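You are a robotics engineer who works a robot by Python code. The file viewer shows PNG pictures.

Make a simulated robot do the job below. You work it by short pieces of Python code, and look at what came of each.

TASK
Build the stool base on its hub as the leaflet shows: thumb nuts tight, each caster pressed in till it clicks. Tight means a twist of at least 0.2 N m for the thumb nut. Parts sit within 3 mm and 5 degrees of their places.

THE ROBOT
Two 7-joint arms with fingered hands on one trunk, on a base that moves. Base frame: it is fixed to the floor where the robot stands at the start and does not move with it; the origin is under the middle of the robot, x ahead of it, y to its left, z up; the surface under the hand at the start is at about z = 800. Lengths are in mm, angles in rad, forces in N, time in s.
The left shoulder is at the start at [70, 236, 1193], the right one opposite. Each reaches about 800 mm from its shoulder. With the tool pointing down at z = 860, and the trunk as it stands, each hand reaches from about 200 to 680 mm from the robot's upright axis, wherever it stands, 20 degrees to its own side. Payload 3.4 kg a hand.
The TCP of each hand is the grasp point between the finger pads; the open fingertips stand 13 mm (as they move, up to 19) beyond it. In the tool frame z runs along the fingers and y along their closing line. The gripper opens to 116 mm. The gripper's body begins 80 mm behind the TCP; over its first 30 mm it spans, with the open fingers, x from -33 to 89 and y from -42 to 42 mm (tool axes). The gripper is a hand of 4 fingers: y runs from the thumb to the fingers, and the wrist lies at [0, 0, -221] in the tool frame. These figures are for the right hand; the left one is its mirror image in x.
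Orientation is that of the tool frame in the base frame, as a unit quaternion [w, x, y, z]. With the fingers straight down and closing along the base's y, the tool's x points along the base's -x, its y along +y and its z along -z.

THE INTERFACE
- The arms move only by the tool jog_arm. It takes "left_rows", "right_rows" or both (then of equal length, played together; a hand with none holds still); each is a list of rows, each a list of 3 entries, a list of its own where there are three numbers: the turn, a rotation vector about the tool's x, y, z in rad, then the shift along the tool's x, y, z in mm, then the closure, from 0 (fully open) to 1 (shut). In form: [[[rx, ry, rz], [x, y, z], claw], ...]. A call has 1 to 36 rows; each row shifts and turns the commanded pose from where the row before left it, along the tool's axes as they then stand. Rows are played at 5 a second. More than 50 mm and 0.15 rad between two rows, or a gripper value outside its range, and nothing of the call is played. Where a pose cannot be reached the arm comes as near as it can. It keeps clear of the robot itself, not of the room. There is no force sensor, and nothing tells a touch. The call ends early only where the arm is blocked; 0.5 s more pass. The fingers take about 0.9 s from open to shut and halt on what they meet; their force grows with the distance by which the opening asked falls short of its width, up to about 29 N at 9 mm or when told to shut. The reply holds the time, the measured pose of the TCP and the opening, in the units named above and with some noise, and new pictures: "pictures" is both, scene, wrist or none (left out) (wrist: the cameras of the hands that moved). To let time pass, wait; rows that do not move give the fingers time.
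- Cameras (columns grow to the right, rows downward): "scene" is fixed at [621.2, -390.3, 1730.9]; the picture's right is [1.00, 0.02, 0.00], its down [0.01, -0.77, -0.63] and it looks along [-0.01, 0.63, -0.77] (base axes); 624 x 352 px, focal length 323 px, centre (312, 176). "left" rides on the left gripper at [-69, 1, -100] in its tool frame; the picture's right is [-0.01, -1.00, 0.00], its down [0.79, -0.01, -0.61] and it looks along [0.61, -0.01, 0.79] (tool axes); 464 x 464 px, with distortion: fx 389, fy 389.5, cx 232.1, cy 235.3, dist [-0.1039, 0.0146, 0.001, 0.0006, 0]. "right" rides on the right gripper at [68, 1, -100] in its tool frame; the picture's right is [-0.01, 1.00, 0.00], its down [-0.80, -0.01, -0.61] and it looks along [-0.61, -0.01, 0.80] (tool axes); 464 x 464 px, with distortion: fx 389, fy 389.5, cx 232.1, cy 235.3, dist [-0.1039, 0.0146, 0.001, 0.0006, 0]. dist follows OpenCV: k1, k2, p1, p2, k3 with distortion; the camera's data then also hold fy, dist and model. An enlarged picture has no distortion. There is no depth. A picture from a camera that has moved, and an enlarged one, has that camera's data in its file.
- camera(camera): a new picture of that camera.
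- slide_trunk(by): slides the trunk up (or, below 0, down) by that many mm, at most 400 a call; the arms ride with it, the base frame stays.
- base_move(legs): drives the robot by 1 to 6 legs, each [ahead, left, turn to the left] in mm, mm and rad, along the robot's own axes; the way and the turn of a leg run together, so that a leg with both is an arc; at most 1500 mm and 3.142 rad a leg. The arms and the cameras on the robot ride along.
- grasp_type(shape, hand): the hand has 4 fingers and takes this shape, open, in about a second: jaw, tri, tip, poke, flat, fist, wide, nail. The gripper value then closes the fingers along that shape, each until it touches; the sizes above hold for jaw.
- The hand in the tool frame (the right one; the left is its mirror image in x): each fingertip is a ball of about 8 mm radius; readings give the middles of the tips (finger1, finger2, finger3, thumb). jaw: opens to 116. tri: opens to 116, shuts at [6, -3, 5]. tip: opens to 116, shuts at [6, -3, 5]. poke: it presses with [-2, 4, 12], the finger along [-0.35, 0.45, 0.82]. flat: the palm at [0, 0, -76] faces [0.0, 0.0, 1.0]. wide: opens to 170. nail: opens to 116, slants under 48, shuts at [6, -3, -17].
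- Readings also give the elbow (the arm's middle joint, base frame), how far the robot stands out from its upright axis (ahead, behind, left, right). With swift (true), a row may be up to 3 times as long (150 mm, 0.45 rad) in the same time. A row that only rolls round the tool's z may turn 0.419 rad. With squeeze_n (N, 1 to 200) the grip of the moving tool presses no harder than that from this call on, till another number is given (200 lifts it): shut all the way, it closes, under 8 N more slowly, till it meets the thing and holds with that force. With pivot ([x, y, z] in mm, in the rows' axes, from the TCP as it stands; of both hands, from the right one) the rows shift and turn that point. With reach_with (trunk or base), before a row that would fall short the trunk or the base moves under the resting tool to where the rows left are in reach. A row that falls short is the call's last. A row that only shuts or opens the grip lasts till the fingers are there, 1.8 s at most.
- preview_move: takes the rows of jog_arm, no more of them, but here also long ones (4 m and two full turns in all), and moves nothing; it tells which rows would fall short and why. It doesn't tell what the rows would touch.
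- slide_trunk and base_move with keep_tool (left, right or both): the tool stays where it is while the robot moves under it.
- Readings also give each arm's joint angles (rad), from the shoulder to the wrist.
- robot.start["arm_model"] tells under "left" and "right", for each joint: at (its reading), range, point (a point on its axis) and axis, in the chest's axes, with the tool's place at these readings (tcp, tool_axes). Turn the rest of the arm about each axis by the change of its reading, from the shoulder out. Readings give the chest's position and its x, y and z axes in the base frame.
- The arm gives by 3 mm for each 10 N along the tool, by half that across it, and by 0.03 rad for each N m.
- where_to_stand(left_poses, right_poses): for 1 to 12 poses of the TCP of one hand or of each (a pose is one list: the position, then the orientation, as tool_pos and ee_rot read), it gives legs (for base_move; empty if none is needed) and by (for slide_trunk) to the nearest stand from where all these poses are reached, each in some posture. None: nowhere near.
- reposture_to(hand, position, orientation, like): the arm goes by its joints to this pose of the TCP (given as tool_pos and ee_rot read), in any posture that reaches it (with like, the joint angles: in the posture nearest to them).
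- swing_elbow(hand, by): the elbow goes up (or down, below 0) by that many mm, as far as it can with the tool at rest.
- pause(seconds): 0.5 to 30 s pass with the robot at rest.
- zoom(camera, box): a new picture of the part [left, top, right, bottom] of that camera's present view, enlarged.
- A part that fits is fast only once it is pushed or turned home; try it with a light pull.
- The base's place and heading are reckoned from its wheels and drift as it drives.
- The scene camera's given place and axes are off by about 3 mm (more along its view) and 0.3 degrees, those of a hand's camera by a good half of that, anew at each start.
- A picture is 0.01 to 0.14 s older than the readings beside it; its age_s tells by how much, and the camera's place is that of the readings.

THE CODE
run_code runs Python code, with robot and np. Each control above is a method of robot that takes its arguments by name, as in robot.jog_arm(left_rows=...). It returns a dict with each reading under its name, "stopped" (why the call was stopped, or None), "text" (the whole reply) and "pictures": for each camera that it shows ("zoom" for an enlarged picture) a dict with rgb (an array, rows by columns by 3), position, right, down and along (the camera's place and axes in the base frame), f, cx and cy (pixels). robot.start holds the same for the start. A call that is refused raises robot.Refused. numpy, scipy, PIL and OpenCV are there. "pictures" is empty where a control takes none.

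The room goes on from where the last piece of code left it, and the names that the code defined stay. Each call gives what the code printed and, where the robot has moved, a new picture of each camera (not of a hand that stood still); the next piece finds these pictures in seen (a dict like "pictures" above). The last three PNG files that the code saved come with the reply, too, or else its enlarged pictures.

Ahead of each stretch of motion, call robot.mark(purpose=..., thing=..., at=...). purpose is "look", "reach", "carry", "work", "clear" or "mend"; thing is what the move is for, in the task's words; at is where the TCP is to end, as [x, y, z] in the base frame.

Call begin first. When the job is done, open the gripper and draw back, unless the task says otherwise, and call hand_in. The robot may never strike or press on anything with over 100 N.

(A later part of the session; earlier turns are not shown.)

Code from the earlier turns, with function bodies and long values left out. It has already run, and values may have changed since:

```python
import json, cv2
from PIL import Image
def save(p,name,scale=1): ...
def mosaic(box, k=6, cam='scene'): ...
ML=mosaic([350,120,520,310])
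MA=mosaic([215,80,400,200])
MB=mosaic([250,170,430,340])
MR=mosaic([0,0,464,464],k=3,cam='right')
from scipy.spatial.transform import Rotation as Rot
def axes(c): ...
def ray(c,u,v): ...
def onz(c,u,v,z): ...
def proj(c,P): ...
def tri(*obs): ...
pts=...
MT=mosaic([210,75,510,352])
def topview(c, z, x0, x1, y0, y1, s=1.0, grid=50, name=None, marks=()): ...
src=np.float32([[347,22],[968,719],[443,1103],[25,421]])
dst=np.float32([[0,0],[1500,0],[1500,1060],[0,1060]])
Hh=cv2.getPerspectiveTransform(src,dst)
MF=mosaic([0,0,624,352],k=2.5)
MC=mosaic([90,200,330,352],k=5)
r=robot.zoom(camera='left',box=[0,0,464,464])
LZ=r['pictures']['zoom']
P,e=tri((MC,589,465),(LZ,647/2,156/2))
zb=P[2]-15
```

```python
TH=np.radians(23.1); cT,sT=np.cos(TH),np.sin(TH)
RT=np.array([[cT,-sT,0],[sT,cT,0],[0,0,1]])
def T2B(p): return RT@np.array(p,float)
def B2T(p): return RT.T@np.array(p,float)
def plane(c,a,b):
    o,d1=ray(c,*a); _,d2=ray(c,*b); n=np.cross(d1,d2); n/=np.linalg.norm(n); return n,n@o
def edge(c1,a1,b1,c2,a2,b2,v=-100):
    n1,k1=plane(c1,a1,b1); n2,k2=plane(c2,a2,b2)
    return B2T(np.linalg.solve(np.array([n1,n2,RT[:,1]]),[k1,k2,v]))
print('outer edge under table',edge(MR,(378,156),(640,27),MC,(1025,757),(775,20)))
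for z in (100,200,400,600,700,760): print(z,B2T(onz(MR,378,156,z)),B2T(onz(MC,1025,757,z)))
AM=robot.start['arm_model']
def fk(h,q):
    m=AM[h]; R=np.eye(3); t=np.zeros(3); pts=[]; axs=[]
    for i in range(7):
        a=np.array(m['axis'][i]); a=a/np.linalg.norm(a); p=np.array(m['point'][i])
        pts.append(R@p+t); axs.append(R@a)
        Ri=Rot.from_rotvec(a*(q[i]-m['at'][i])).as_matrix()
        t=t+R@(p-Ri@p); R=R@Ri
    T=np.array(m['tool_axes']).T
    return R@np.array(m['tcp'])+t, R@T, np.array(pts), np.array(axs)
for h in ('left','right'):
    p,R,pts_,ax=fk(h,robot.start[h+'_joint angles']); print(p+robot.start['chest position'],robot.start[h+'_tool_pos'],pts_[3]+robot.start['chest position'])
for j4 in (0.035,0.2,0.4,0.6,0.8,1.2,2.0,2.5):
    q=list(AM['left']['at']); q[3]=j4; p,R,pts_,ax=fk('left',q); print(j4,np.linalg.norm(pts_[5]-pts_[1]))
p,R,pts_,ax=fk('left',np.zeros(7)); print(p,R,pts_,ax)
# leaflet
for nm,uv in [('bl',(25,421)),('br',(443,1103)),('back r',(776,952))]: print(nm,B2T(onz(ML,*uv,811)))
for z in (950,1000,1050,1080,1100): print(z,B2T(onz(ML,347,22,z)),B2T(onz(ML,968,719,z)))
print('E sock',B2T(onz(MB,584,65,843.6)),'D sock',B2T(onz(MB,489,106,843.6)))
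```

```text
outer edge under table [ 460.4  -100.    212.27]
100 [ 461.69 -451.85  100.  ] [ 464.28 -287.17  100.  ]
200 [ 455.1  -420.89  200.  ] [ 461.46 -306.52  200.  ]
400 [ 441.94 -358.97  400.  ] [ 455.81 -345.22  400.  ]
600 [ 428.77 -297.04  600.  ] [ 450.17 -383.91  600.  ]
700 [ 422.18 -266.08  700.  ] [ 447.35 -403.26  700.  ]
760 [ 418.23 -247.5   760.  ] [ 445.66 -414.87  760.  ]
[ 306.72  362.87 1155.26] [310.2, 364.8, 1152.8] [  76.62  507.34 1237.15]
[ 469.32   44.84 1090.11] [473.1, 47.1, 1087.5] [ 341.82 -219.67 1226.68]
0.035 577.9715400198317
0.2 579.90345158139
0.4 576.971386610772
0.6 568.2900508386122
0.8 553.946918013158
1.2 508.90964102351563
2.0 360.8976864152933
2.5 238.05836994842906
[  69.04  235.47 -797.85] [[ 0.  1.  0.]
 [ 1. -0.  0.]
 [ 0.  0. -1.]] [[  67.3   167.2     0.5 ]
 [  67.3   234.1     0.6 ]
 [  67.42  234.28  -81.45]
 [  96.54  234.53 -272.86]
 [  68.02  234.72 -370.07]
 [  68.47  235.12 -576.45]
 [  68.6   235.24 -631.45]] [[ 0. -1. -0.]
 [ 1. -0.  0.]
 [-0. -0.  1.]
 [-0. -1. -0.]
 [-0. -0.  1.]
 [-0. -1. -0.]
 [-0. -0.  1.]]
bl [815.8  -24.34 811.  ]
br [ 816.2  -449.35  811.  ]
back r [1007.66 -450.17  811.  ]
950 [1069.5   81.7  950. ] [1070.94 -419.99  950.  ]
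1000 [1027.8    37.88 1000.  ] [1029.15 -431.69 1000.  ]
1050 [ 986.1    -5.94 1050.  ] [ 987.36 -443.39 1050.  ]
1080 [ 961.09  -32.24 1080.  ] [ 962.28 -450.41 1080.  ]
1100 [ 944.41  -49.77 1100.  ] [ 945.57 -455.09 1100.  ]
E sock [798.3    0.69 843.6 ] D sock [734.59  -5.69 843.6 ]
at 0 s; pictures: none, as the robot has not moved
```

```python
def q2R(q): return Rot.from_quat([q[1],q[2],q[3],q[0]]).as_matrix()
def R2q(R):
    x,y,z,w=Rot.from_matrix(R).as_quat(); return [float(w),float(x),float(y),float(z)]
def Rdown(yaw_deg,table=True):
    # tool z down, tool +x toward yaw
    a=np.radians(yaw_deg)+(TH if table else 0)
    x=np.array([np.cos(a),np.sin(a),0]); z=np.array([0,0,-1.]); return np.array([x,np.cross(z,x),z]).T
r=robot.preview_move(left_rows=[[[0,0,0],[-150,0,100],0]])
print(r.keys()); print(r['text'])
r=robot.preview_move(left_rows=[[[0,0,0],[-450,0,300],0]])
print(r['text'])
ps=[list(T2B([u,v,z]))+R2q(Rdown(y)) for u,v,z,y in [(590,-70,840,180),(860,325,850,197),(530,-286,840,273),(890,0,840,0),(748,410,850,269)]]
for n in (2,3,5):
    r=robot.where_to_stand(left_poses=[[float(a) for a in p] for p in ps[:n]]); print(r if r is None else r['text'])
```

```text
dict_keys(['stopped', 'text', 'every row is in reach', 'left fingertips at the last pose, as now bent (base frame)', 'pictures'])
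every row is in reach
left fingertips at the last pose, as now bent (base frame): [[477.0, 430.0, 1048.0], [439.0, 430.0, 1048.0], [439.0, 298.0, 1048.0], [477.0, 298.0, 1048.0]]
left hand would fall short: row 1 (row 1: joint 1, 2 at its end (1 is at the shoulder); short by 201.0 mm and 0.0 rad; no clear posture reaches the last pose from here; it does with the base 200.0 mm ahead and 0.0 to the left; with reach_with the robot looks for a place from which the rows are in reach)
left fingertips at the last pose, as now bent (base frame): [[777.0, 430.0, 848.0], [739.0, 430.0, 848.0], [739.0, 298.0, 848.0], [777.0, 298.0, 848.0]]
legs: [[75.0, 225.0, 0.0], [0.0, 0.0, -0.524]]
by: -100.0
legs: [[75.0, 225.0, 0.0], [0.0, 0.0, -1.047]]
by: -100.0
legs: [[75.0, 225.0, 0.0], [0.0, 0.0, -1.047]]
by: -100.0
at 0 s; pictures: scene
```

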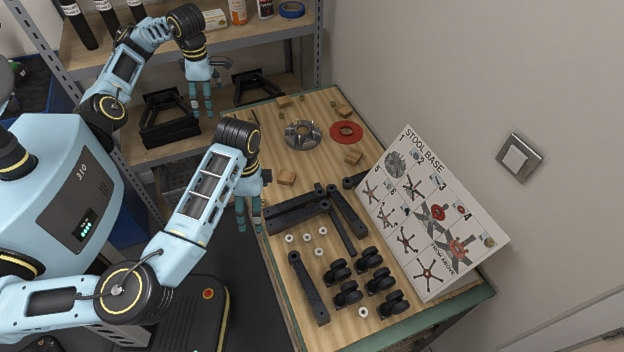

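```python
from scipy.optimize import least_squares
def crop(c,box,k=1):
    l,t,r_,b=[int(a) for a in box]; d=dict(c)
    im=c['rgb'][t:b,l:r_]
    if k!=1: im=cv2.resize(im,None,fx=k,fy=k,interpolation=cv2.INTER_CUBIC)
    d['rgb']=im; d['f']=c['f']*k; 
    if 'fy' in c: d['fy']=c['fy']*k
    d['cx']=(c['cx']-l+0.5)*k-0.5; d['cy']=(c['cy']-t+0.5)*k-0.5; return d
def circ(C,r,n=(0,0,1),N=72):
    n=np.array(n,float); a=np.cross(n,[1,0,0.]); a/=np.linalg.norm(a); b=np.cross(n,a)
    t=np.linspace(0,2*np.pi,N+1); return np.array(C)+r*(np.outer(np.cos(t),a)+np.outer(np.sin(t),b))
def draw(c,polys=(),points=(),name=None,gamma=1.0,col=(0,255,0)):
    im=np.ascontiguousarray((255*(c['rgb']/255.)**gamma).astype(np.uint8))
    for P in polys:
        uv=np.atleast_2d(proj(c,P)); cv2.polylines(im,[np.round(uv*16).astype(np.int32)],False,col,1,cv2.LINE_AA,4)
    for P in points:
        uv=proj(c,P); cv2.drawMarker(im,(int(round(uv[0])),int(round(uv[1]))),(255,0,255),cv2.MARKER_CROSS,9,1)
    if name: Image.fromarray(im).save(name)
    return im
CH=crop(MA,(400,210,660,440),5); draw(CH,name='hub.png',gamma=0.7)
CP=crop(MA,(670,100,910,400),4); draw(CP,name='plate.png',gamma=0.7)
CC=crop(MB,(420,440,830,900),2.5); draw(CC,name='cast.png',gamma=0.5)
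```

```text
at 0 s; pictures: hub.png, plate.png, cast.png
```

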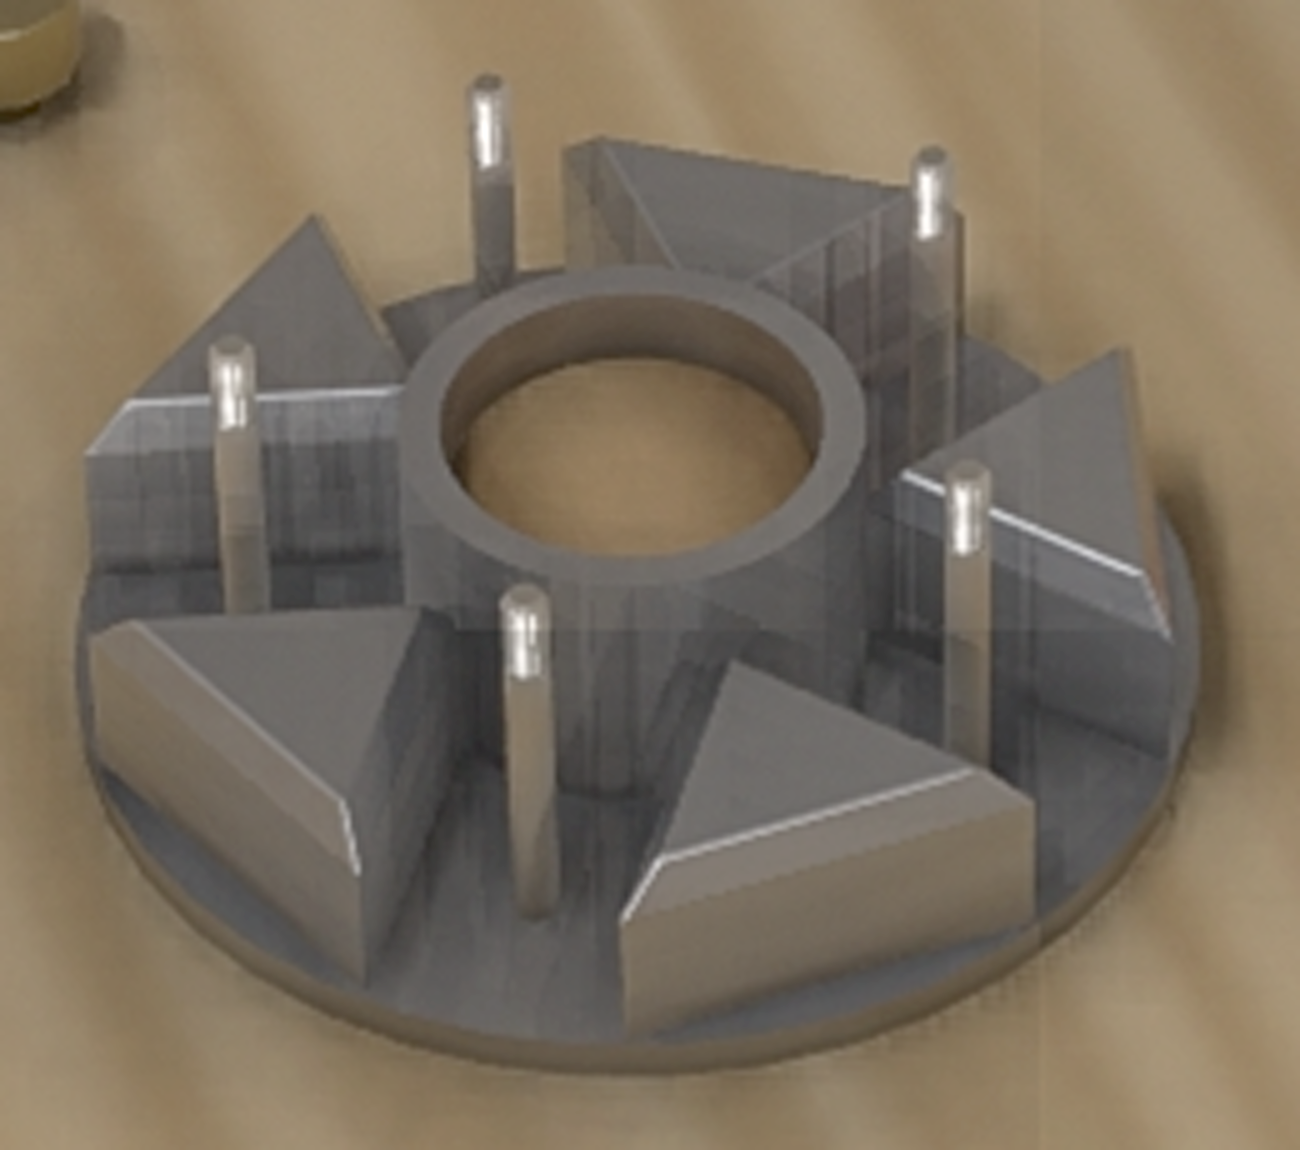

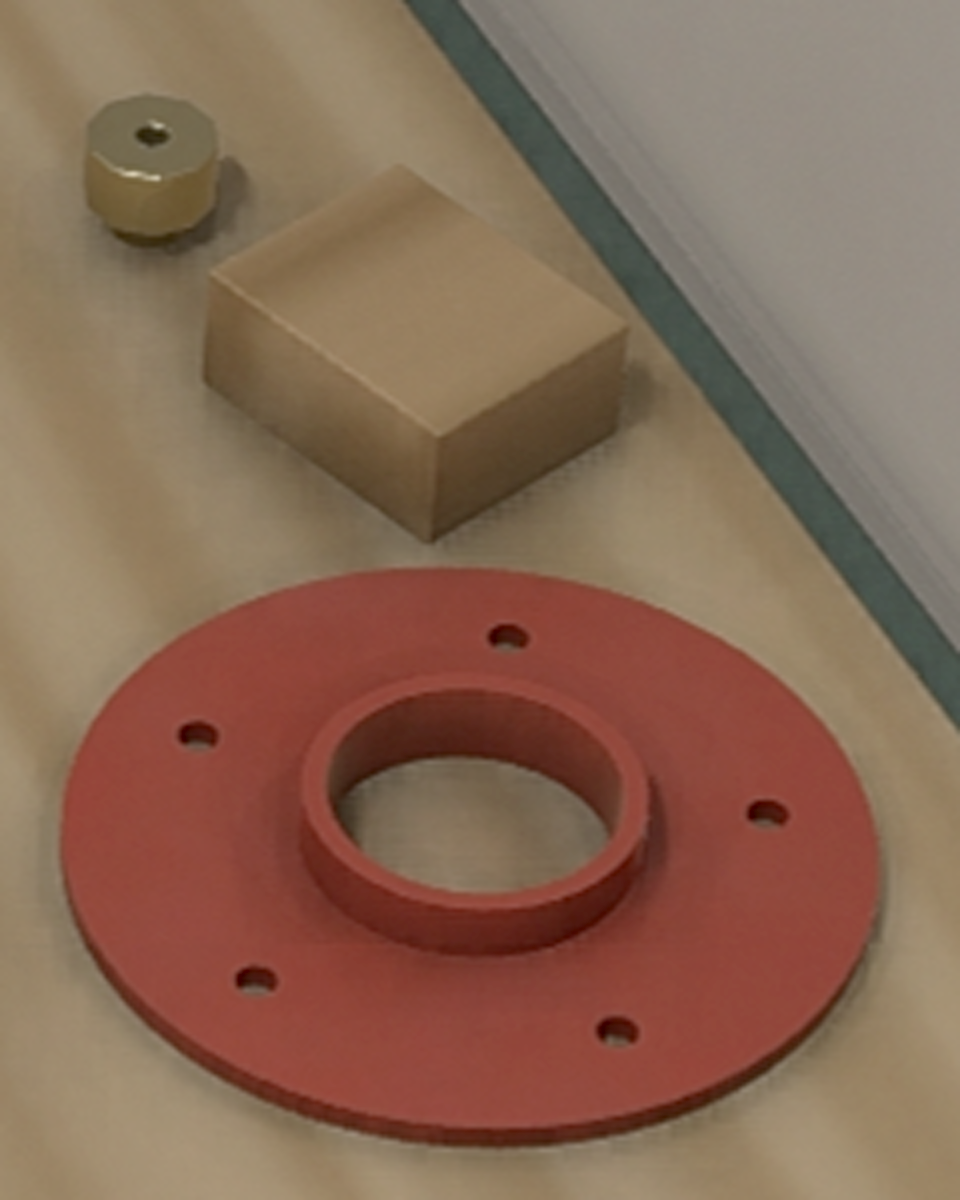

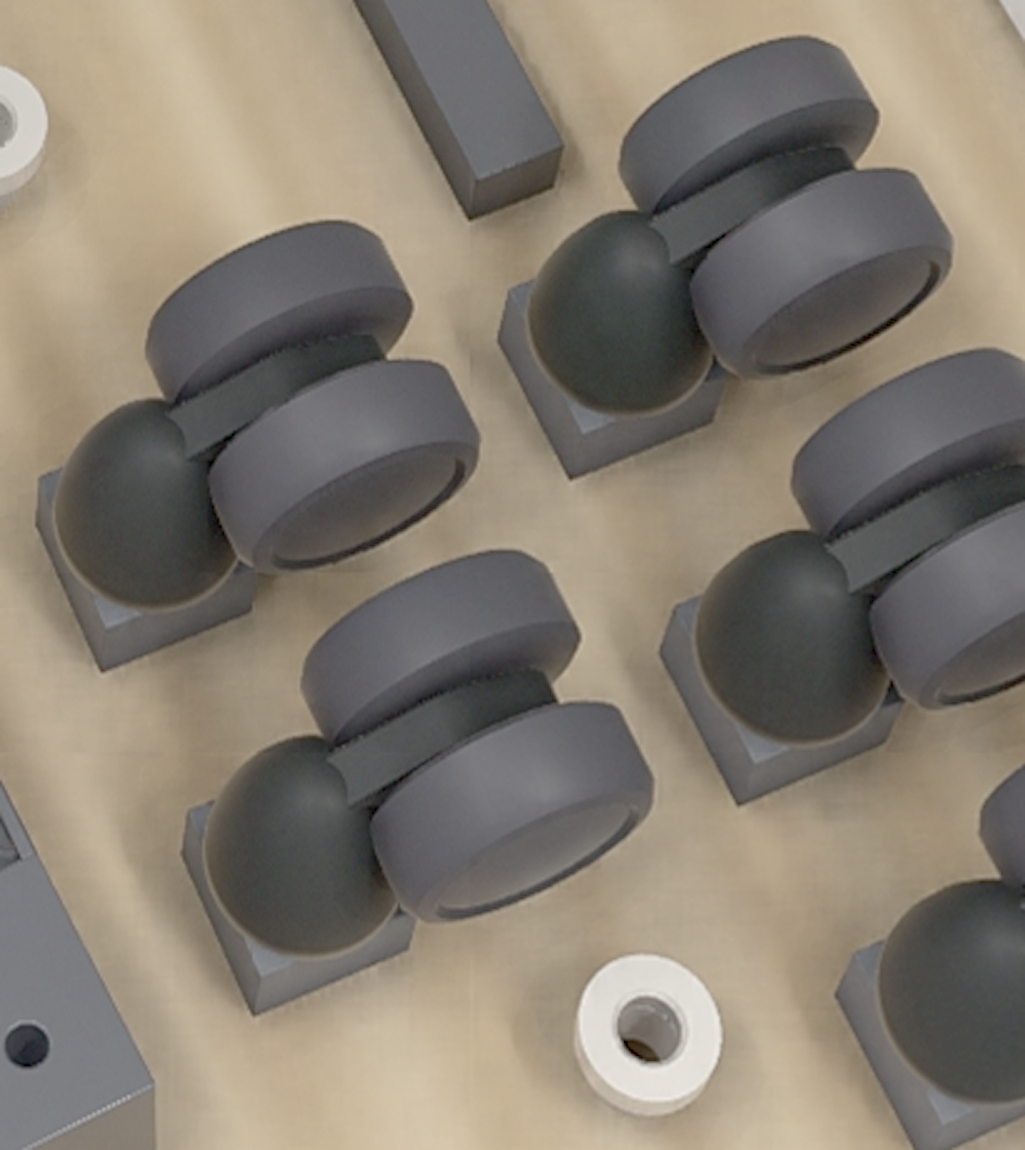

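```python
ZT=811.0
def fitcirc(P):
    P=np.array(P)[:,:2]; A=np.c_[2*P,np.ones(len(P))]; s=np.linalg.lstsq(A,(P**2).sum(1),rcond=None)[0]
    r=np.sqrt(s[2]+s[0]**2+s[1]**2); return s[:2],r,np.abs(np.linalg.norm(P-s[:2],axis=1)-r).max()
tips=[(487,81),(932,155),(968,468),(525,593),(232,345)]
rim=[(76,665),(1197,650),(625,1043),(400,1003),(200,893),(900,1000),(1100,863),(440,285),(1000,357),(1172,530)]
for z in (815,817,819): print('disk',z,fitcirc([onz(CH,*p,z) for p in rim]),onz(CH,625,1075,811))
for z in (864,868,872,876): print('tips',z,fitcirc([onz(CH,*p,z) for p in tips]))
print('base',onz(CH,537,908,817))
tube=[(400,425),(866,420),(632,265),(634,584),(460,315),(800,535)]
for z in (850,854,858): print('tube',z,fitcirc([onz(CH,*p,z) for p in tube]))
holes=[(508,637),(768,813),(617,1030),(256,980),(198,735)]
c,r,e=fitcirc([onz(CP,*p,815) for p in holes]); print('plate holes',c,r,e,[np.degrees(np.arctan2(*(onz(CP,*p,815)[:2]-c)[::-1])) for p in holes])
print('plate rim',fitcirc([onz(CP,*p,815) for p in [(61,830),(880,860),(440,567),(490,1131),(200,1043),(780,1043)]]))
for z in (824,827,830): print('collar',z,fitcirc([onz(CP,*p,z) for p in [(301,790),(649,792),(470,672),(480,908),(350,708),(600,877)]]))
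print('block', onz(CP,431,543,811),onz(CP,205,380,811),onz(CP,617,430,811),[onz(CP,438,437,z) for z in (835,838,841)])
print('nut',[onz(CP,152,133,z) for z in (828,831,834)], onz(CP,152,246,811), onz(CP,86,140,831),onz(CP,219,135,831))
```

```text
disk 815 (array([569.42, 565.19]), np.float64(75.71061774886324), np.float64(1.186385532535752)) [570.24 487.28 811.  ]
disk 817 (array([569.54, 563.1 ]), np.float64(75.54529267461982), np.float64(1.1837948882923683)) [570.24 487.28 811.  ]
disk 819 (array([569.65, 561.02]), np.float64(75.37996760037687), np.float64(1.1812042440494963)) [570.24 487.28 811.  ]
tips 864 (array([569.  , 573.35]), np.float64(52.52727602752198), np.float64(0.16906535314279836))
tips 868 (array([569.24, 568.9 ]), np.float64(52.28490769886489), np.float64(0.16828526153946655))
tips 872 (array([569.48, 564.45]), np.float64(52.042539370210285), np.float64(0.16750516993310072))
tips 876 (array([569.72, 560.01]), np.float64(51.8001710415582), np.float64(0.16672507832514327))
base [557.93 511.73 817.  ]
tube 850 (array([569.3 , 569.84]), np.float64(31.166052950679394), np.float64(0.3844690464796514))
tube 854 (array([569.53, 565.48]), np.float64(31.024533809105332), np.float64(0.3827232453954288))
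tube 858 (array([569.77, 561.12]), np.float64(30.883014667539676), np.float64(0.38097744430202596))
plate holes [746.83 595.91] 52.07231768759507 0.10272735346014628 [np.float64(79.51563309806956), np.float64(7.30562729739863), np.float64(-64.49624241497257), np.float64(-136.4953153379124), np.float64(151.46719190760496)]
plate rim (array([746.91, 595.37]), np.float64(69.99153711608122), np.float64(0.5606296425064414))
collar 824 (array([747.33, 598.02]), np.float64(29.43365643472517), np.float64(0.610033690049292))
collar 827 (array([746.91, 594.75]), np.float64(29.336290717111645), np.float64(0.6080157155551262))
collar 830 (array([746.49, 591.48]), np.float64(29.238924999508637), np.float64(0.6059977410740984))
block [744.49 676.38 811.  ] [705.46 720.54 811.  ] [779.67 707.76 811.  ] [array([743.87, 676.74, 835.  ]), array([743.45, 673.17, 838.  ]), array([743.04, 669.59, 841.  ])]
nut [array([696.21, 770.01, 828.  ]), array([695.96, 766.16, 831.  ]), array([695.71, 762.3 , 834.  ])] [696.77 758.61 811.  ] [683.78 763.93 831.  ] [708.27 765.76 831.  ]
at 0 s; pictures: none, as the robot has not moved
```

```python
HUB=np.array([569.5,563.7]); 
a=[np.degrees(np.arctan2(*(onz(CH,*p,872.6)[:2]-HUB)[::-1])) for p in tips]; print(a, B2T([*HUB,0]))
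for nm,uv,z in [('rootc',(881,191),849.5),('rootc',(989,140),849.5),('r2',(1027,287),849.5),('r2',(922,328),849.5),('hole',(947,217),849.5),('hole l',(934,219),849.5),('hole r',(961,215),849.5),('end',(1030,655),855),('end',(1101,632),855),('sock',(1071,679),861.5),('sockl',(1022,686),861.5),('sockr',(1121,672),861.5),('sockin l',(1048,683),861.5),('sockin r',(1095,675),861.5),('Crootc',(1053,133),849.5),('Cr2',(1087,281),849.5),('Chole',(1121,161),849.5),('Cend',(1170,625),855),('Csock',(1213,645),861.5)]:
    print(nm,B2T(onz(MR,*uv,z)))
print('B beam end L',B2T(tri((MR,1030,655),(MB,418,238))[0]),'B r2',B2T(tri((MR,922,328),(MB,193,331))[0]))
def ik(h,Pc,Rc,q0,iters=100,w=0.0):
    q=np.array(q0,float); rg=np.array(AM[h]['range'])
    for i in range(iters):
        p,R,pts,ax=fk(h,q)
        e=np.r_[(Pc-p)/200,Rot.from_matrix(Rc@R.T).as_rotvec()]
        J=np.vstack([np.cross(ax,p-pts).T/200,ax.T])
        Jp=J.T@np.linalg.inv(J@J.T+1e-4*np.eye(6))
        g=-(1/(rg[:,1]-q+0.02)**2-1/(q-rg[:,0]+0.02)**2)*w
        dq=Jp@e+np.clip((np.eye(7)-Jp@J)@g,-.1,.1)
        n=np.abs(dq).max()
        if n>0.3: dq*=0.3/n
        q=np.clip(q+dq,rg[:,0],rg[:,1])
        if n<2e-3: break
    p,R,pts,ax=fk(h,q)
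    return q,np.linalg.norm(Pc-p)+200*np.linalg.norm(Rot.from_matrix(Rc@R.T).as_rotvec()),pts
def Rz(a): return Rot.from_rotvec([0,0,a]).as_matrix()
def evalstand(u0,v0,hd,zc,tasks,verbose=True):
    Rb=Rz(TH+np.radians(hd)); o=T2B([u0,v0,zc]); rg=np.array(AM['left']['range']); out=[]
    for nm,u,v,z,yaw in tasks:
        Pc=Rb.T@(T2B([u,v,z])-o); Rc=Rb.T@Rdown(yaw); best=None
        for q0 in ([0.5,1.0,0,1.5,-1,1.5,0],[0.2,1.3,1.2,1.2,-2,1.5,1.5],[0.2,1.3,1.2,1.2,-2,1.5,-1.5],[1.5,.8,1.3,1.3,1.5,1.5,0]):
            q,e,pts=ik('left',Pc,Rc,q0,w=0.03)
            m=np.minimum(q-rg[:,0],rg[:,1]-q).min()
            if e<3 and (best is None or m>best[0]): best=(m,q,B2T(o+Rb@pts[3]))
        out.append(best[0] if best else -1)
        if verbose: print(nm,best)
    return np.array(out)
tasks=[('A',528,-286,840,273),('B',582,-70,842,180),('C',587,-16,842,180),('Cup',587,-16,910,180),('D',742,-100,840,277),('E',895,8,840,0),
('S1',880,340,850,198),('S2',829,180,850,126),('S3',662,180,850,54),('S3up',662,180,920,54),('S4',610,338,850,342),('S4up',610,338,920,342),('S5',744,437,850,270)]
for hd,u0,v0 in [(-45,155,50),(-60,160,110),(-75,180,170),(-90,200,230)]:
    print(hd,evalstand(u0,v0,hd,1230,tasks,False))
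evalstand(160,110,-60,1230,tasks)
```

```text
[np.float64(113.21270932195084), np.float64(40.952761360182116), np.float64(-30.71498945828453), np.float64(-102.7718536694636), np.float64(-174.8616443371882)] [745.   295.07   0.  ]
rootc [481.59 -85.51 849.5 ]
rootc [480.93 -52.33 849.5 ]
r2 [527.68 -50.92 849.5 ]
r2 [526.98 -85.16 849.5 ]
hole [496.85 -69.05 849.5 ]
hole l [495.81 -72.87 849.5 ]
hole r [498.01 -64.97 849.5 ]
end [668.8  -80.84 855.  ]
end [668.82 -53.04 855.  ]
sock [681.68 -69.02 861.5 ]
sockl [677.39 -87.61 861.5 ]
sockr [686.1  -50.26 861.5 ]
sockin l [680.03 -77.79 861.5 ]
sockin r [683.48 -59.94 861.5 ]
Crootc [486.64 -34.67 849.5 ]
Cr2 [533.48 -33.02 849.5 ]
Chole [502.29 -17.56 849.5 ]
Cend [676.23 -27.83 855.  ]
Csock [687.02 -15.49 861.5 ]
B beam end L [657.43 -83.71 865.44] B r2 [528.35 -84.7  847.57]
-45 [0.61 0.51 0.39 0.27 0.73 0.4  0.65 0.83 0.4  0.29 0.4  0.29 0.5 ]
-60 [0.72 0.45 0.31 0.19 0.74 0.7  0.53 0.5  0.3  0.18 0.32 0.2  0.67]
-75 [0.72 0.38 0.24 0.11 0.81 0.66 0.64 0.37 0.2  0.08 0.25 0.13 0.84]
-90 [0.73 0.35 0.21 0.08 0.59 0.56 0.8  0.32 0.17 0.04 0.24 0.11 0.91]
A (np.float64(0.7157891925195323), array([ 1.27,  0.43, -1.65,  1.24, -1.77,  1.29,  1.96]), array([ 596.1 ,   -2.57, 1150.61]))
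B (np.float64(0.44652684336752113), array([ 0.84,  1.22, -1.33,  2.07, -2.  ,  1.3 ,  0.35]), array([ 657.87,  210.27, 1156.16]))
C (np.float64(0.31248276165720323), array([ 0.5 ,  1.4 , -1.05,  2.2 , -2.04,  1.24,  0.31]), array([ 649.46,  260.8 , 1174.73]))
Cup (np.float64(0.18986161931974443), array([ 0.49,  1.5 , -0.85,  2.32, -1.86,  1.36,  0.3 ]), array([ 649.31,  273.42, 1203.93]))
D (np.float64(0.7430061583682805), array([ 1.  ,  1.12, -1.34,  1.46, -1.78,  1.26,  1.51]), array([ 661.71,  177.48, 1158.73]))
E (np.float64(0.7013837855178231), array([ 0.98,  1.12, -1.24,  0.84, -1.61,  1.25,  2.3 ]), array([ 661.61,  178.43, 1158.5 ]))
S1 (np.float64(0.5273000412711322), array([ 1.22,  0.83,  2.04,  0.97,  1.65,  1.27, -2.08]), array([ 662.01,  147.21, 1162.56]))
S2 (np.float64(0.5006011469520539), array([-0.65,  1.01,  0.66,  1.5 , -2.01,  1.47, -1.86]), array([ 574.13,  342.28, 1112.53]))
S3 (np.float64(0.29542016410149285), array([1.75, 0.09, 2.24, 2.22, 1.87, 0.92, 1.21]), array([ 572.62,  -39.96, 1262.59]))
S3up (np.float64(0.1767986603496028), array([2.16, 0.14, 2.13, 2.34, 1.5 , 0.72, 1.3 ]), array([ 564.96,   -0.15, 1367.35]))
S4 (np.float64(0.31936647373187643), array([ 2.19,  0.85,  1.94,  2.19,  1.73,  0.65, -0.74]), array([ 657.8 ,  162.2 , 1315.86]))
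S4up (np.float64(0.20233844041301063), array([ 2.1 ,  0.61,  1.78,  2.31,  1.58,  0.89, -0.58]), array([ 643.41,  101.96, 1331.43]))
S5 (np.float64(0.6662370695851914), array([ 2.12,  1.12,  1.9 ,  1.47,  1.14,  0.81, -1.32]), array([ 662.68,  223.07, 1272.88]))
at 0 s; pictures: none, as the robot has not moved
```

```python
import time
ST={}
def upd(r):
    for k,v in r.items():
        if k not in('pictures','text'): ST[k]=v
    return r
upd(robot.start)
def show(r,h='left'):
    P=np.array(ST[h+'_tool_pos']); R=q2R(ST[h+'_ee_rot']); Rt=RT.T@R
    print('t',ST['t'],'stop',r.get('stopped'),'| T',B2T(P),'yaw %.1f'%np.degrees(np.arctan2(Rt[1,0],Rt[0,0])),'zaxis',np.round(Rt[:,2],3).tolist(),'grip',ST[h+'_grip_width'],'\n   q',ST[h+'_joint angles'],'elbowT',B2T(ST[h+'_elbow']),'chest z',ST['chest position'][2])
def drive(u0,v0,hd,**kw):
    x,y,th=ST['robot x, y, heading']; tgt=T2B([u0,v0,0]); dth=TH+np.radians(hd)-th
    d=Rz(-th-dth/2)@(tgt-np.array([x,y,0]))/np.sinc(dth/2/np.pi)
    r=upd(robot.base_move(legs=[[float(d[0]),float(d[1]),float(dth)]],**kw))
    x,y,th=ST['robot x, y, heading']; print('base',B2T([x,y,0]),np.degrees(th-TH),r['stopped']); return r
robot.mark(purpose='reach',thing='leg',at=[float(a) for a in T2B([582,-69,840])])
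r=drive(150,70,-50); print(r['text']); show(r); show(r,'right')
```

```text
base [149.33  71.     0.  ] -49.627945914557124 None
t: 2.4
left_tool_pos: [546.4, 312.0, 1151.9]
left_ee_rot: [-0.001, 0.229, 0.973, -0.001]
left_grip_width: 115.9
left_shape: jaw
left_fingertips: [[-19.3, 66.9, 4.9], [19.1, 66.0, 4.8], [18.7, -65.8, 4.4], [-18.7, -66.0, 5.3]]
left_joint angles: [0.553, 1.682, 0.052, 2.157, -1.122, 2.004, -0.913]
left_elbow: [399.5, 543.5, 1235.6]
right_tool_pos: [550.2, -45.0, 1088.5]
right_ee_rot: [0.0, 0.23, 0.973, -0.001]
right_grip_width: 115.9
right_shape: jaw
right_fingertips: [[19.0, 66.1, 4.9], [-18.7, 66.3, 4.6], [-19.3, -66.7, 4.9], [18.7, -66.0, 5.0]]
right_joint angles: [1.663, 0.04, -1.309, 1.248, -1.566, 1.852, 2.791]
right_elbow: [315.8, -225.4, 1226.4]
trunk travel left (down, up): [-700.0, 240.0]
robot x, y, heading: [109.5, 123.9, -0.463]
stands out: [518.0, 263.0, 577.0, 295.0]
chest position: [109.9, 124.3, 1192.8]
chest axes: [[0.8954, -0.4453, -0.0019], [0.4453, 0.8954, -0.0012], [0.0023, 0.0002, 1.0]]
t 2.4 stop None | T [ 625.     72.61 1151.9 ] yaw 130.4 zaxis [-0.003, -0.0, -1.0] grip 115.9 
   q [0.553, 1.682, 0.052, 2.157, -1.122, 2.004, -0.913] elbowT [ 580.7   343.18 1235.6 ] chest z 1192.8
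t 2.4 stop None | T [ 488.43 -257.26 1088.5 ] yaw 130.3 zaxis [-0.001, -0.002, -1.0] grip 115.9 
   q [1.663, 0.04, -1.309, 1.248, -1.566, 1.852, 2.791] elbowT [ 202.05 -331.23 1226.4 ] chest z 1192.8
at 2 s; pictures: scene, right, left
```

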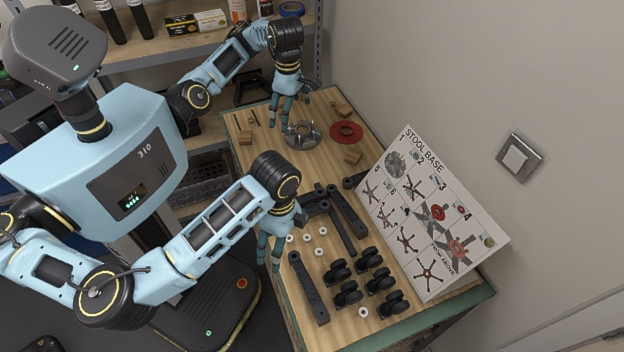

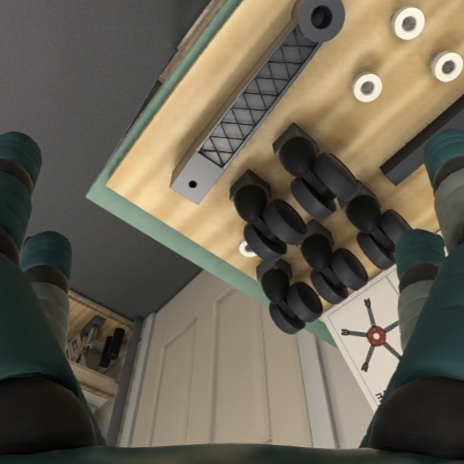

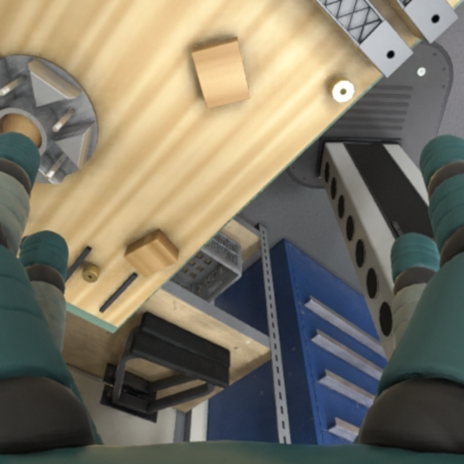

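```python
def zm(cam,box): return robot.zoom(camera=cam,box=[float(b) for b in box])['pictures']['zoom']
def cam(c): 
    r=upd(robot.camera(camera=c)); return r['pictures'][c]
r=robot.camera(camera='left'); print(r['text'])
La=zm('left',[0,40,155,195]); Lb=zm('left',[309,0,464,155]); Lc=zm('left',[40,210,195,365])
for c in (La,Lb,Lc): print(c['position'],c['f'],c['cx'],c['cy'])
def tile(ims,name):
    h=max(i.shape[0] for i in ims)
    Image.fromarray(np.hstack([np.pad(i,((0,h-i.shape[0]),(0,0),(0,0))) for i in ims])).save(name)
studs=lambda z=872.6:[np.array([HUB[0]+52*np.cos(a),HUB[1]+52*np.sin(a),z]) for a in np.radians(41.16+72*np.arange(5))]
La2=crop(La,(0,0,464,464),2); Lb2=crop(Lb,(0,0,464,464),2)
draw(La2,points=studs(),polys=[circ([*HUB,817],75.5),circ([*HUB,856],31)],name='a.png')
draw(Lb2,points=[[484.35,131.67,848.72],[469.26,181.7,847.16],[445.5,236.18,823.59]],name='b.png')
MA2=mosaic([215,80,320,200]); tile([MA2['rgb'],Lc['rgb']],'c.png')
```

```text
taken
[ 608.   284.3 1254.1] 1052.1 673.6 569.8
[ 608.   284.3 1254.1] 1034.9 -205.5 679.1
[ 608.   284.3 1254.1] 1110.4 570.0 77.2
at 2 s; pictures: a.png, b.png, c.png
```

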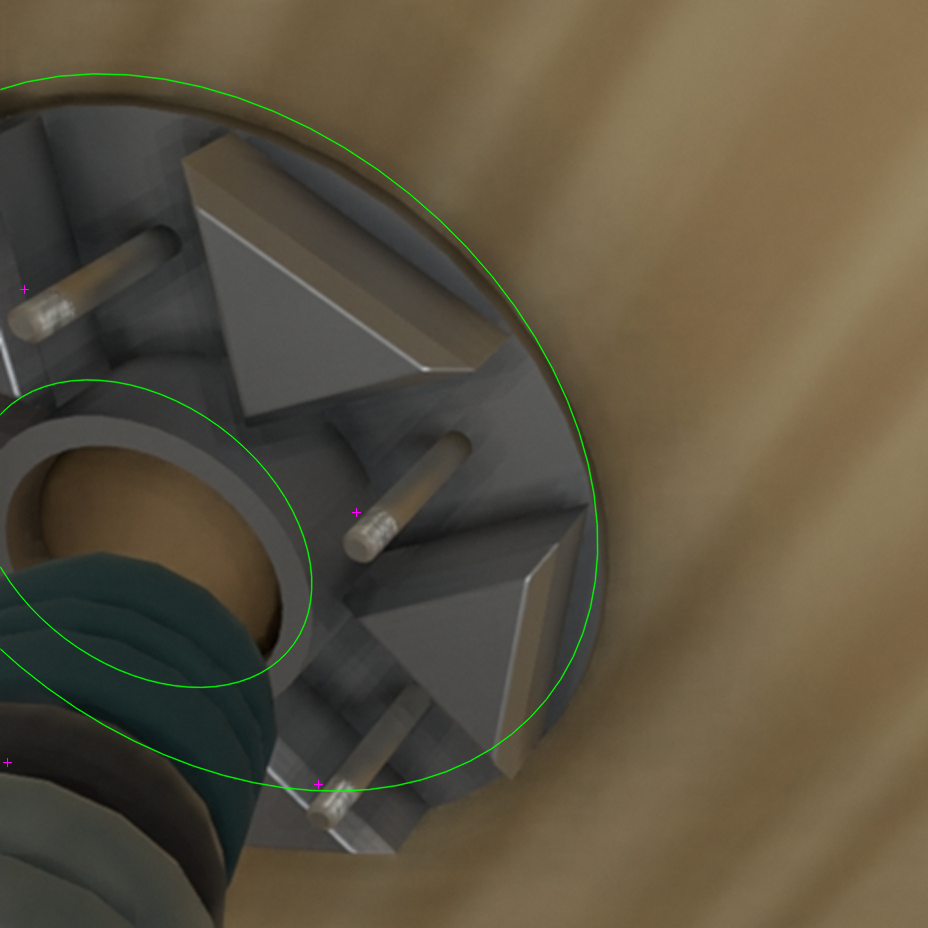

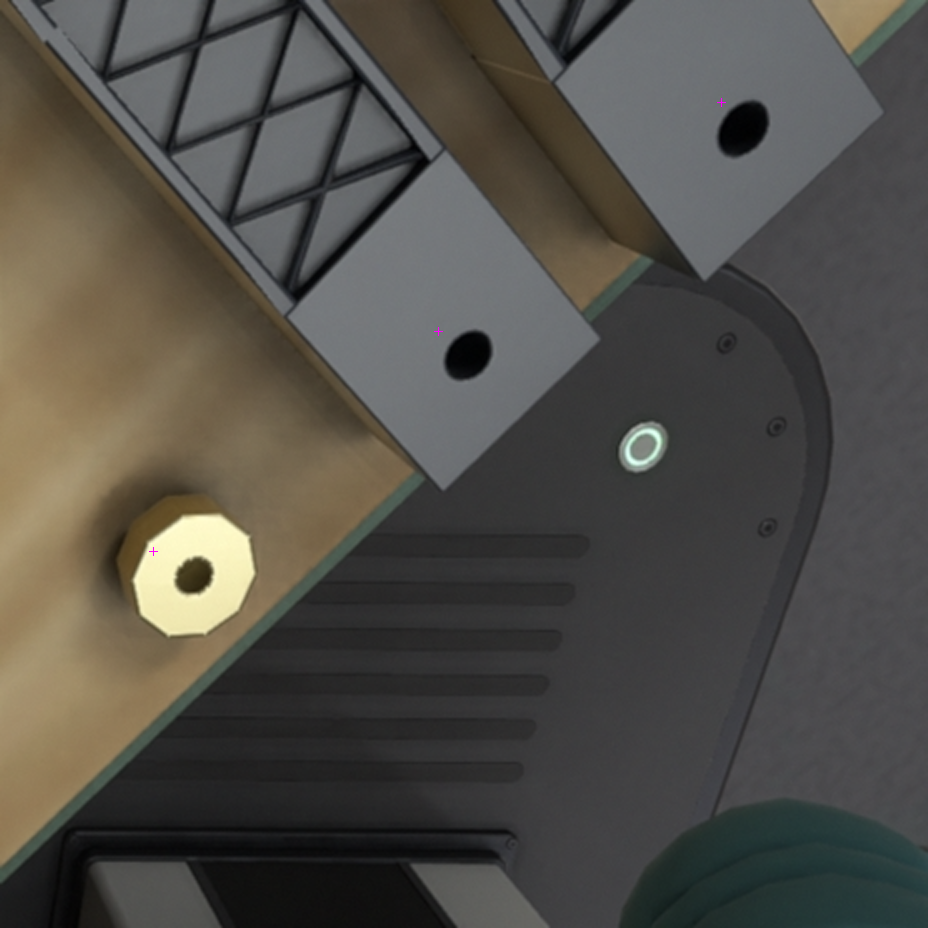

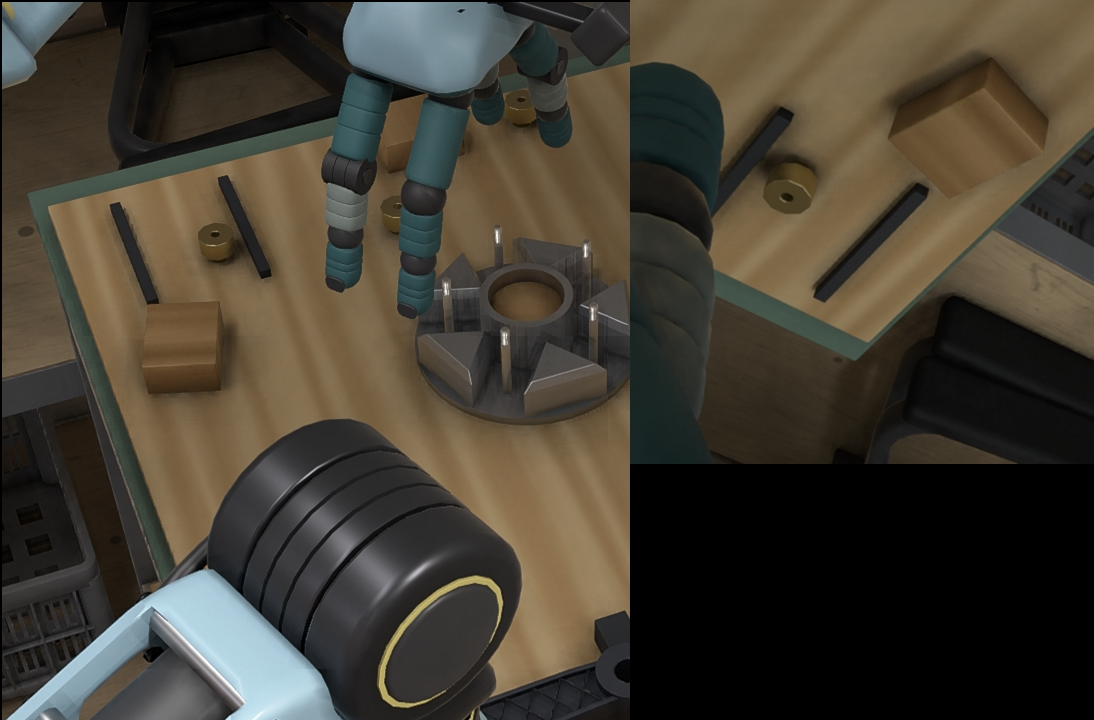

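```python
def blob(c,u,v,r,dark=True,frac=0.5):
    im=c['rgb'].astype(float).mean(2); u0,v0=int(round(u)),int(round(v)); r=int(r)
    l,t=max(u0-r,0),max(v0-r,0); w=im[t:v0+r+1,l:u0+r+1]
    w=cv2.GaussianBlur(w,(0,0),0.8)
    if not dark: w=-w
    border=np.median(np.r_[w[0],w[-1],w[:,0],w[:,-1]]); cen=np.percentile(w,5)
    m=(w<cen+(border-cen)*frac).astype(np.uint8)
    n,lab,st,ce=cv2.connectedComponentsWithStats(m)
    i=1+np.argmin([np.hypot(ce[j][0]+l-u,ce[j][1]+t-v)+(1e3 if st[j][4]<8 else 0) for j in range(1,n)])
    cs,_=cv2.findContours((lab==i).astype(np.uint8),cv2.RETR_EXTERNAL,cv2.CHAIN_APPROX_NONE)
    hull=cv2.convexHull(cs[0]); M=cv2.moments(hull)
    return M['m10']/M['m00']+l,M['m01']/M['m00']+t
OBS=[]; STAND=1
def ob(c,kind,name,u,v,stand=None,sig=None):
    OBS.append(dict(c={k:c[k] for k in c if k!='rgb'},kind=kind,name=name,u=u,v=v,stand=STAND if stand is None else stand,sig=sig or 0.0006))
PAR={'scene':np.zeros(6),'left':np.zeros(6),'right':np.zeros(6),'st0':np.zeros(3),'st1':np.zeros(3)}
PT={}
def se2(p): return Rz(p[2]),np.array([p[0],p[1],0.])
def fix(c,kind,stand=None,par=None,extra=None):
    # corrected camera, in the world (= odometry of stand 1)
    par=par or PAR; stand=STAND if stand is None else stand
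    if kind=='scene': stand=0
    A=axes(c); p=np.array(c['position'],float); m=par[kind]
    if extra is not None: m=m+extra
    p=p+A@m[:3]; A=A@Rot.from_rotvec(m[3:]).as_matrix()
    R,t=se2(par['st%d'%stand]); p=R@p+t; A=R@A
    d=dict(c); d['position']=p; d['right'],d['down'],d['along']=A.T; return d
ZPRI={}
def bundle(verbose=True):
    names=sorted({o['name'] for o in OBS}); stands=sorted({o['stand'] for o in OBS}|{0})
    for s in stands: PAR.setdefault('st%d'%s,np.zeros(3))
    pk=lambda o:(o['kind'],o['stand'],tuple(np.round(o['c']['position'],1)))
    poses=sorted({pk(o) for o in OBS if o['kind']!='scene'})
    for o in OBS:
        if 'dir' not in o:
            _,d=ray(o['c'],o['u'],o['v']); o['A']=axes(o['c']); o['dir']=o['A'].T@d
    for n in names:
        if n not in PT:
            oo=[(fix(o['c'],o['kind'],o['stand']),o['u'],o['v']) for o in OBS if o['name']==n]
            PT[n]=onz(*oo[0],840.)
    fs=[s for s in stands if s!=1]
    x0=np.r_[PAR['scene'],PAR['left'],PAR['right'],np.concatenate([PAR['st%d'%s] for s in fs]),np.zeros(6*len(poses)),np.concatenate([PT[n] for n in names])]
    ki=np.array([['scene','left','right'].index(o['kind']) for o in OBS]); si=np.array([stands.index(0 if o['kind']=='scene' else o['stand']) for o in OBS])
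    pi=np.array([poses.index(pk(o)) if o['kind']!='scene' else len(poses) for o in OBS]); ni=np.array([names.index(o['name']) for o in OBS])
    As=np.array([o['A'] for o in OBS]); Ps=np.array([o['c']['position'] for o in OBS],float); D=np.array([o['dir'] for o in OBS]); sg=np.array([o['sig'] for o in OBS])
    n0=18+3*len(fs); n1=n0+6*len(poses)
    def un(x):
        M=x[:18].reshape(3,6); S=np.zeros((len(stands),3))
        for j,s in enumerate(fs): S[stands.index(s)]=x[18+3*j:21+3*j]
        return M,S,np.vstack([x[n0:n1].reshape(-1,6),np.zeros(6)]),x[n1:].reshape(-1,3)
    def obsres(x):
        M,S,E,X=un(x); m=M[ki]+E[pi]; s=S[si]
        Y=X[ni]-np.c_[s[:,:2],np.zeros(len(s))]; c_,s_=np.cos(s[:,2]),np.sin(s[:,2])
        Y=np.c_[c_*Y[:,0]+s_*Y[:,1],-s_*Y[:,0]+c_*Y[:,1],Y[:,2]]
        q=np.einsum('nij,ni->nj',As,Y-Ps)-m[:,:3]; q=Rot.from_rotvec(-m[:,3:]).apply(q); L=np.linalg.norm(q,axis=1)
        return q/L[:,None]-D,L
    zp=[(names.index(n),)+v for n,v in ZPRI.items() if n in names]
    def res(x):
        M,S,E,X=un(x); e,L=obsres(x)
        s2=np.sqrt(sg**2+(0.15/L)**2)
        return np.r_[(e/s2[:,None]).ravel(),M[0]/np.r_[2,2,4,[.004]*3],M[1]/np.r_[1.2,1.2,2,[.0022]*3],M[2]/np.r_[1.2,1.2,2,[.0022]*3],
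                     (S/[8,8,.015]).ravel(),(E[:-1]/np.r_[[.3]*3,[.001]*3]).ravel(),(X[:,2]-840)/200,[(X[i,2]-z)/s for i,z,s in zp]]
    sol=least_squares(res,x0,x_scale='jac',loss='soft_l1',f_scale=2.5,max_nfev=40)
    M,S,E,X=un(sol.x)
    for i,k in enumerate(['scene','left','right']): PAR[k]=M[i].copy()
    for i,s in enumerate(stands): PAR['st%d'%s]=S[i].copy()
    for i,n in enumerate(names): PT[n]=X[i].copy()
    e,L=obsres(sol.x); mm=np.linalg.norm(e,axis=1)*L
    if verbose:
        for k,v in PAR.items(): print(k,v[:3] if len(v)==6 else v[:2],'mrad',1e3*(v[3:] if len(v)==6 else v[2:]))
        print('rms mm %.2f'%np.sqrt((mm**2).mean()),'worst',[(OBS[i]['name'],OBS[i]['kind'],round(mm[i],2)) for i in np.argsort(-mm)[:4]])
def pp(*ns):
    for n in (ns or sorted(PT)): print('  ',n,B2T(PT[n]))
for n,uv in zip(['stud5','stud1','stud2','stud3','stud4'],tips): ob(CH,'scene',n,*uv,0,0.0003)
for n,uv in [('stud2',(27,323)),('stud3',(361,546)),('stud4',(322,816))]: ob(La2,'left',n,*uv,sig=0.001)
ob(La2,'left','stud3b',455,447,sig=0.002); ob(CH,'scene','stud3b',537,908,0)
for n,a,b,r1,r2 in [('A_sock',(263,514),(624,444),24,32),('A_hole',(430,858),(213,652),16,18),('B_hole',(126,326),(947,217),14,22),('B_sock',(448,206),(1071,679),22,30),('C_hole',(107,247),(1121,161),14,22),('D_hole',(666,344),(839,863),14,14)]:
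    a2=blob(MB,*a,r1); b2=blob(MR,*b,r2); print(n,np.array(a2)-a,np.array(b2)-b)
    ob(MB,'scene',n,*a2,0,0.0003); ob(MR,'right',n,*b2,0,0.001)
for n in ['C_sock','b1','b2','b3','b4','Bcorner_bot','Bcorner_top']:
    ob(MB,'scene',n,*pts[n][0],0); ob(MR,'right',n,*pts[n][1],0,0.0012)
ob(MB,'scene','N1',79,189,0); ob(MR,'right','N1',1295,58,0,0.002); ob(Lb2,'left','N1',194,575)
ob(Lb2,'left','B_hole',*blob(Lb2,743,128,45)); ob(Lb2,'left','C_hole',*blob(Lb2,468,355,45)); ob(Lb2,'left','Bcorner_top',883,110)
ob(Lc,'left','N2',157,197); ob(MA2,'scene','N2',215,235,0)
Ra=zm('right',[140,110,295,265]); Rb_=zm('right',[290,0,464,174]); Rc_=zm('right',[215,120,415,320])
tile([Ra['rgb'],Rb_['rgb']],'a.png'); draw(crop(Rc_,(0,0,464,464),2),name='b.png',gamma=0.6)
bundle(); pp()
```

```text
A_sock [0.64 1.15] [0.52 0.03]
A_hole [0.42 0.18] [0.72 0.66]
B_hole [-0.04  0.53] [0.04 0.07]
B_sock [0.41 0.29] [-0.93  0.04]
C_hole [-0.15  0.99] [-0.86  0.52]
D_hole [ 0.09 -0.36] [0.48 1.2 ]
scene [-0.7  -0.56 -1.03] mrad [ 2.04 -1.79  0.99]
left [ 0.03 -0.06  0.07] mrad [ 0.29 -0.15 -0.19]
right [-0.05  0.1   0.74] mrad [ 0.32 -0.05 -0.26]
st0 [-0.64  1.98] mrad [1.96]
st1 [0. 0.] mrad [0.]
rms mm 0.20 worst [('b2', 'scene', np.float64(0.6)), ('Bcorner_top', 'scene', np.float64(0.57)), ('b3', 'scene', np.float64(0.41)), ('b2', 'right', np.float64(0.38))]
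   A_hole [ 536.89 -371.19  859.3 ]
   A_sock [ 526.22 -189.05  847.86]
   B_hole [494.93 -67.38 857.31]
   B_sock [677.62 -66.87 866.03]
   Bcorner_bot [479.39 -83.78 819.87]
   Bcorner_top [479.87 -83.67 857.88]
   C_hole [500.09 -17.26 857.32]
   C_sock [682.89 -13.84 866.  ]
   D_hole [ 749.16 -183.44  859.84]
   N1 [498.79  39.31 838.04]
   N2 [571.48 461.38 837.54]
   b1 [ 533.02 -125.18  842.09]
   b2 [ 585.33 -143.24  841.12]
   b3 [ 640.48 -140.83  841.39]
   b4 [ 600.84 -201.3   841.58]
   stud1 [807.6  355.39 840.  ]
   stud2 [770.64 252.4  882.35]
   stud3 [710.05 252.42 882.14]
   stud3b [711.36 257.57 820.52]
   stud4 [691.36 310.21 882.02]
   stud5 [755.96 393.28 840.  ]
at 2 s; pictures: a.png, b.png
```

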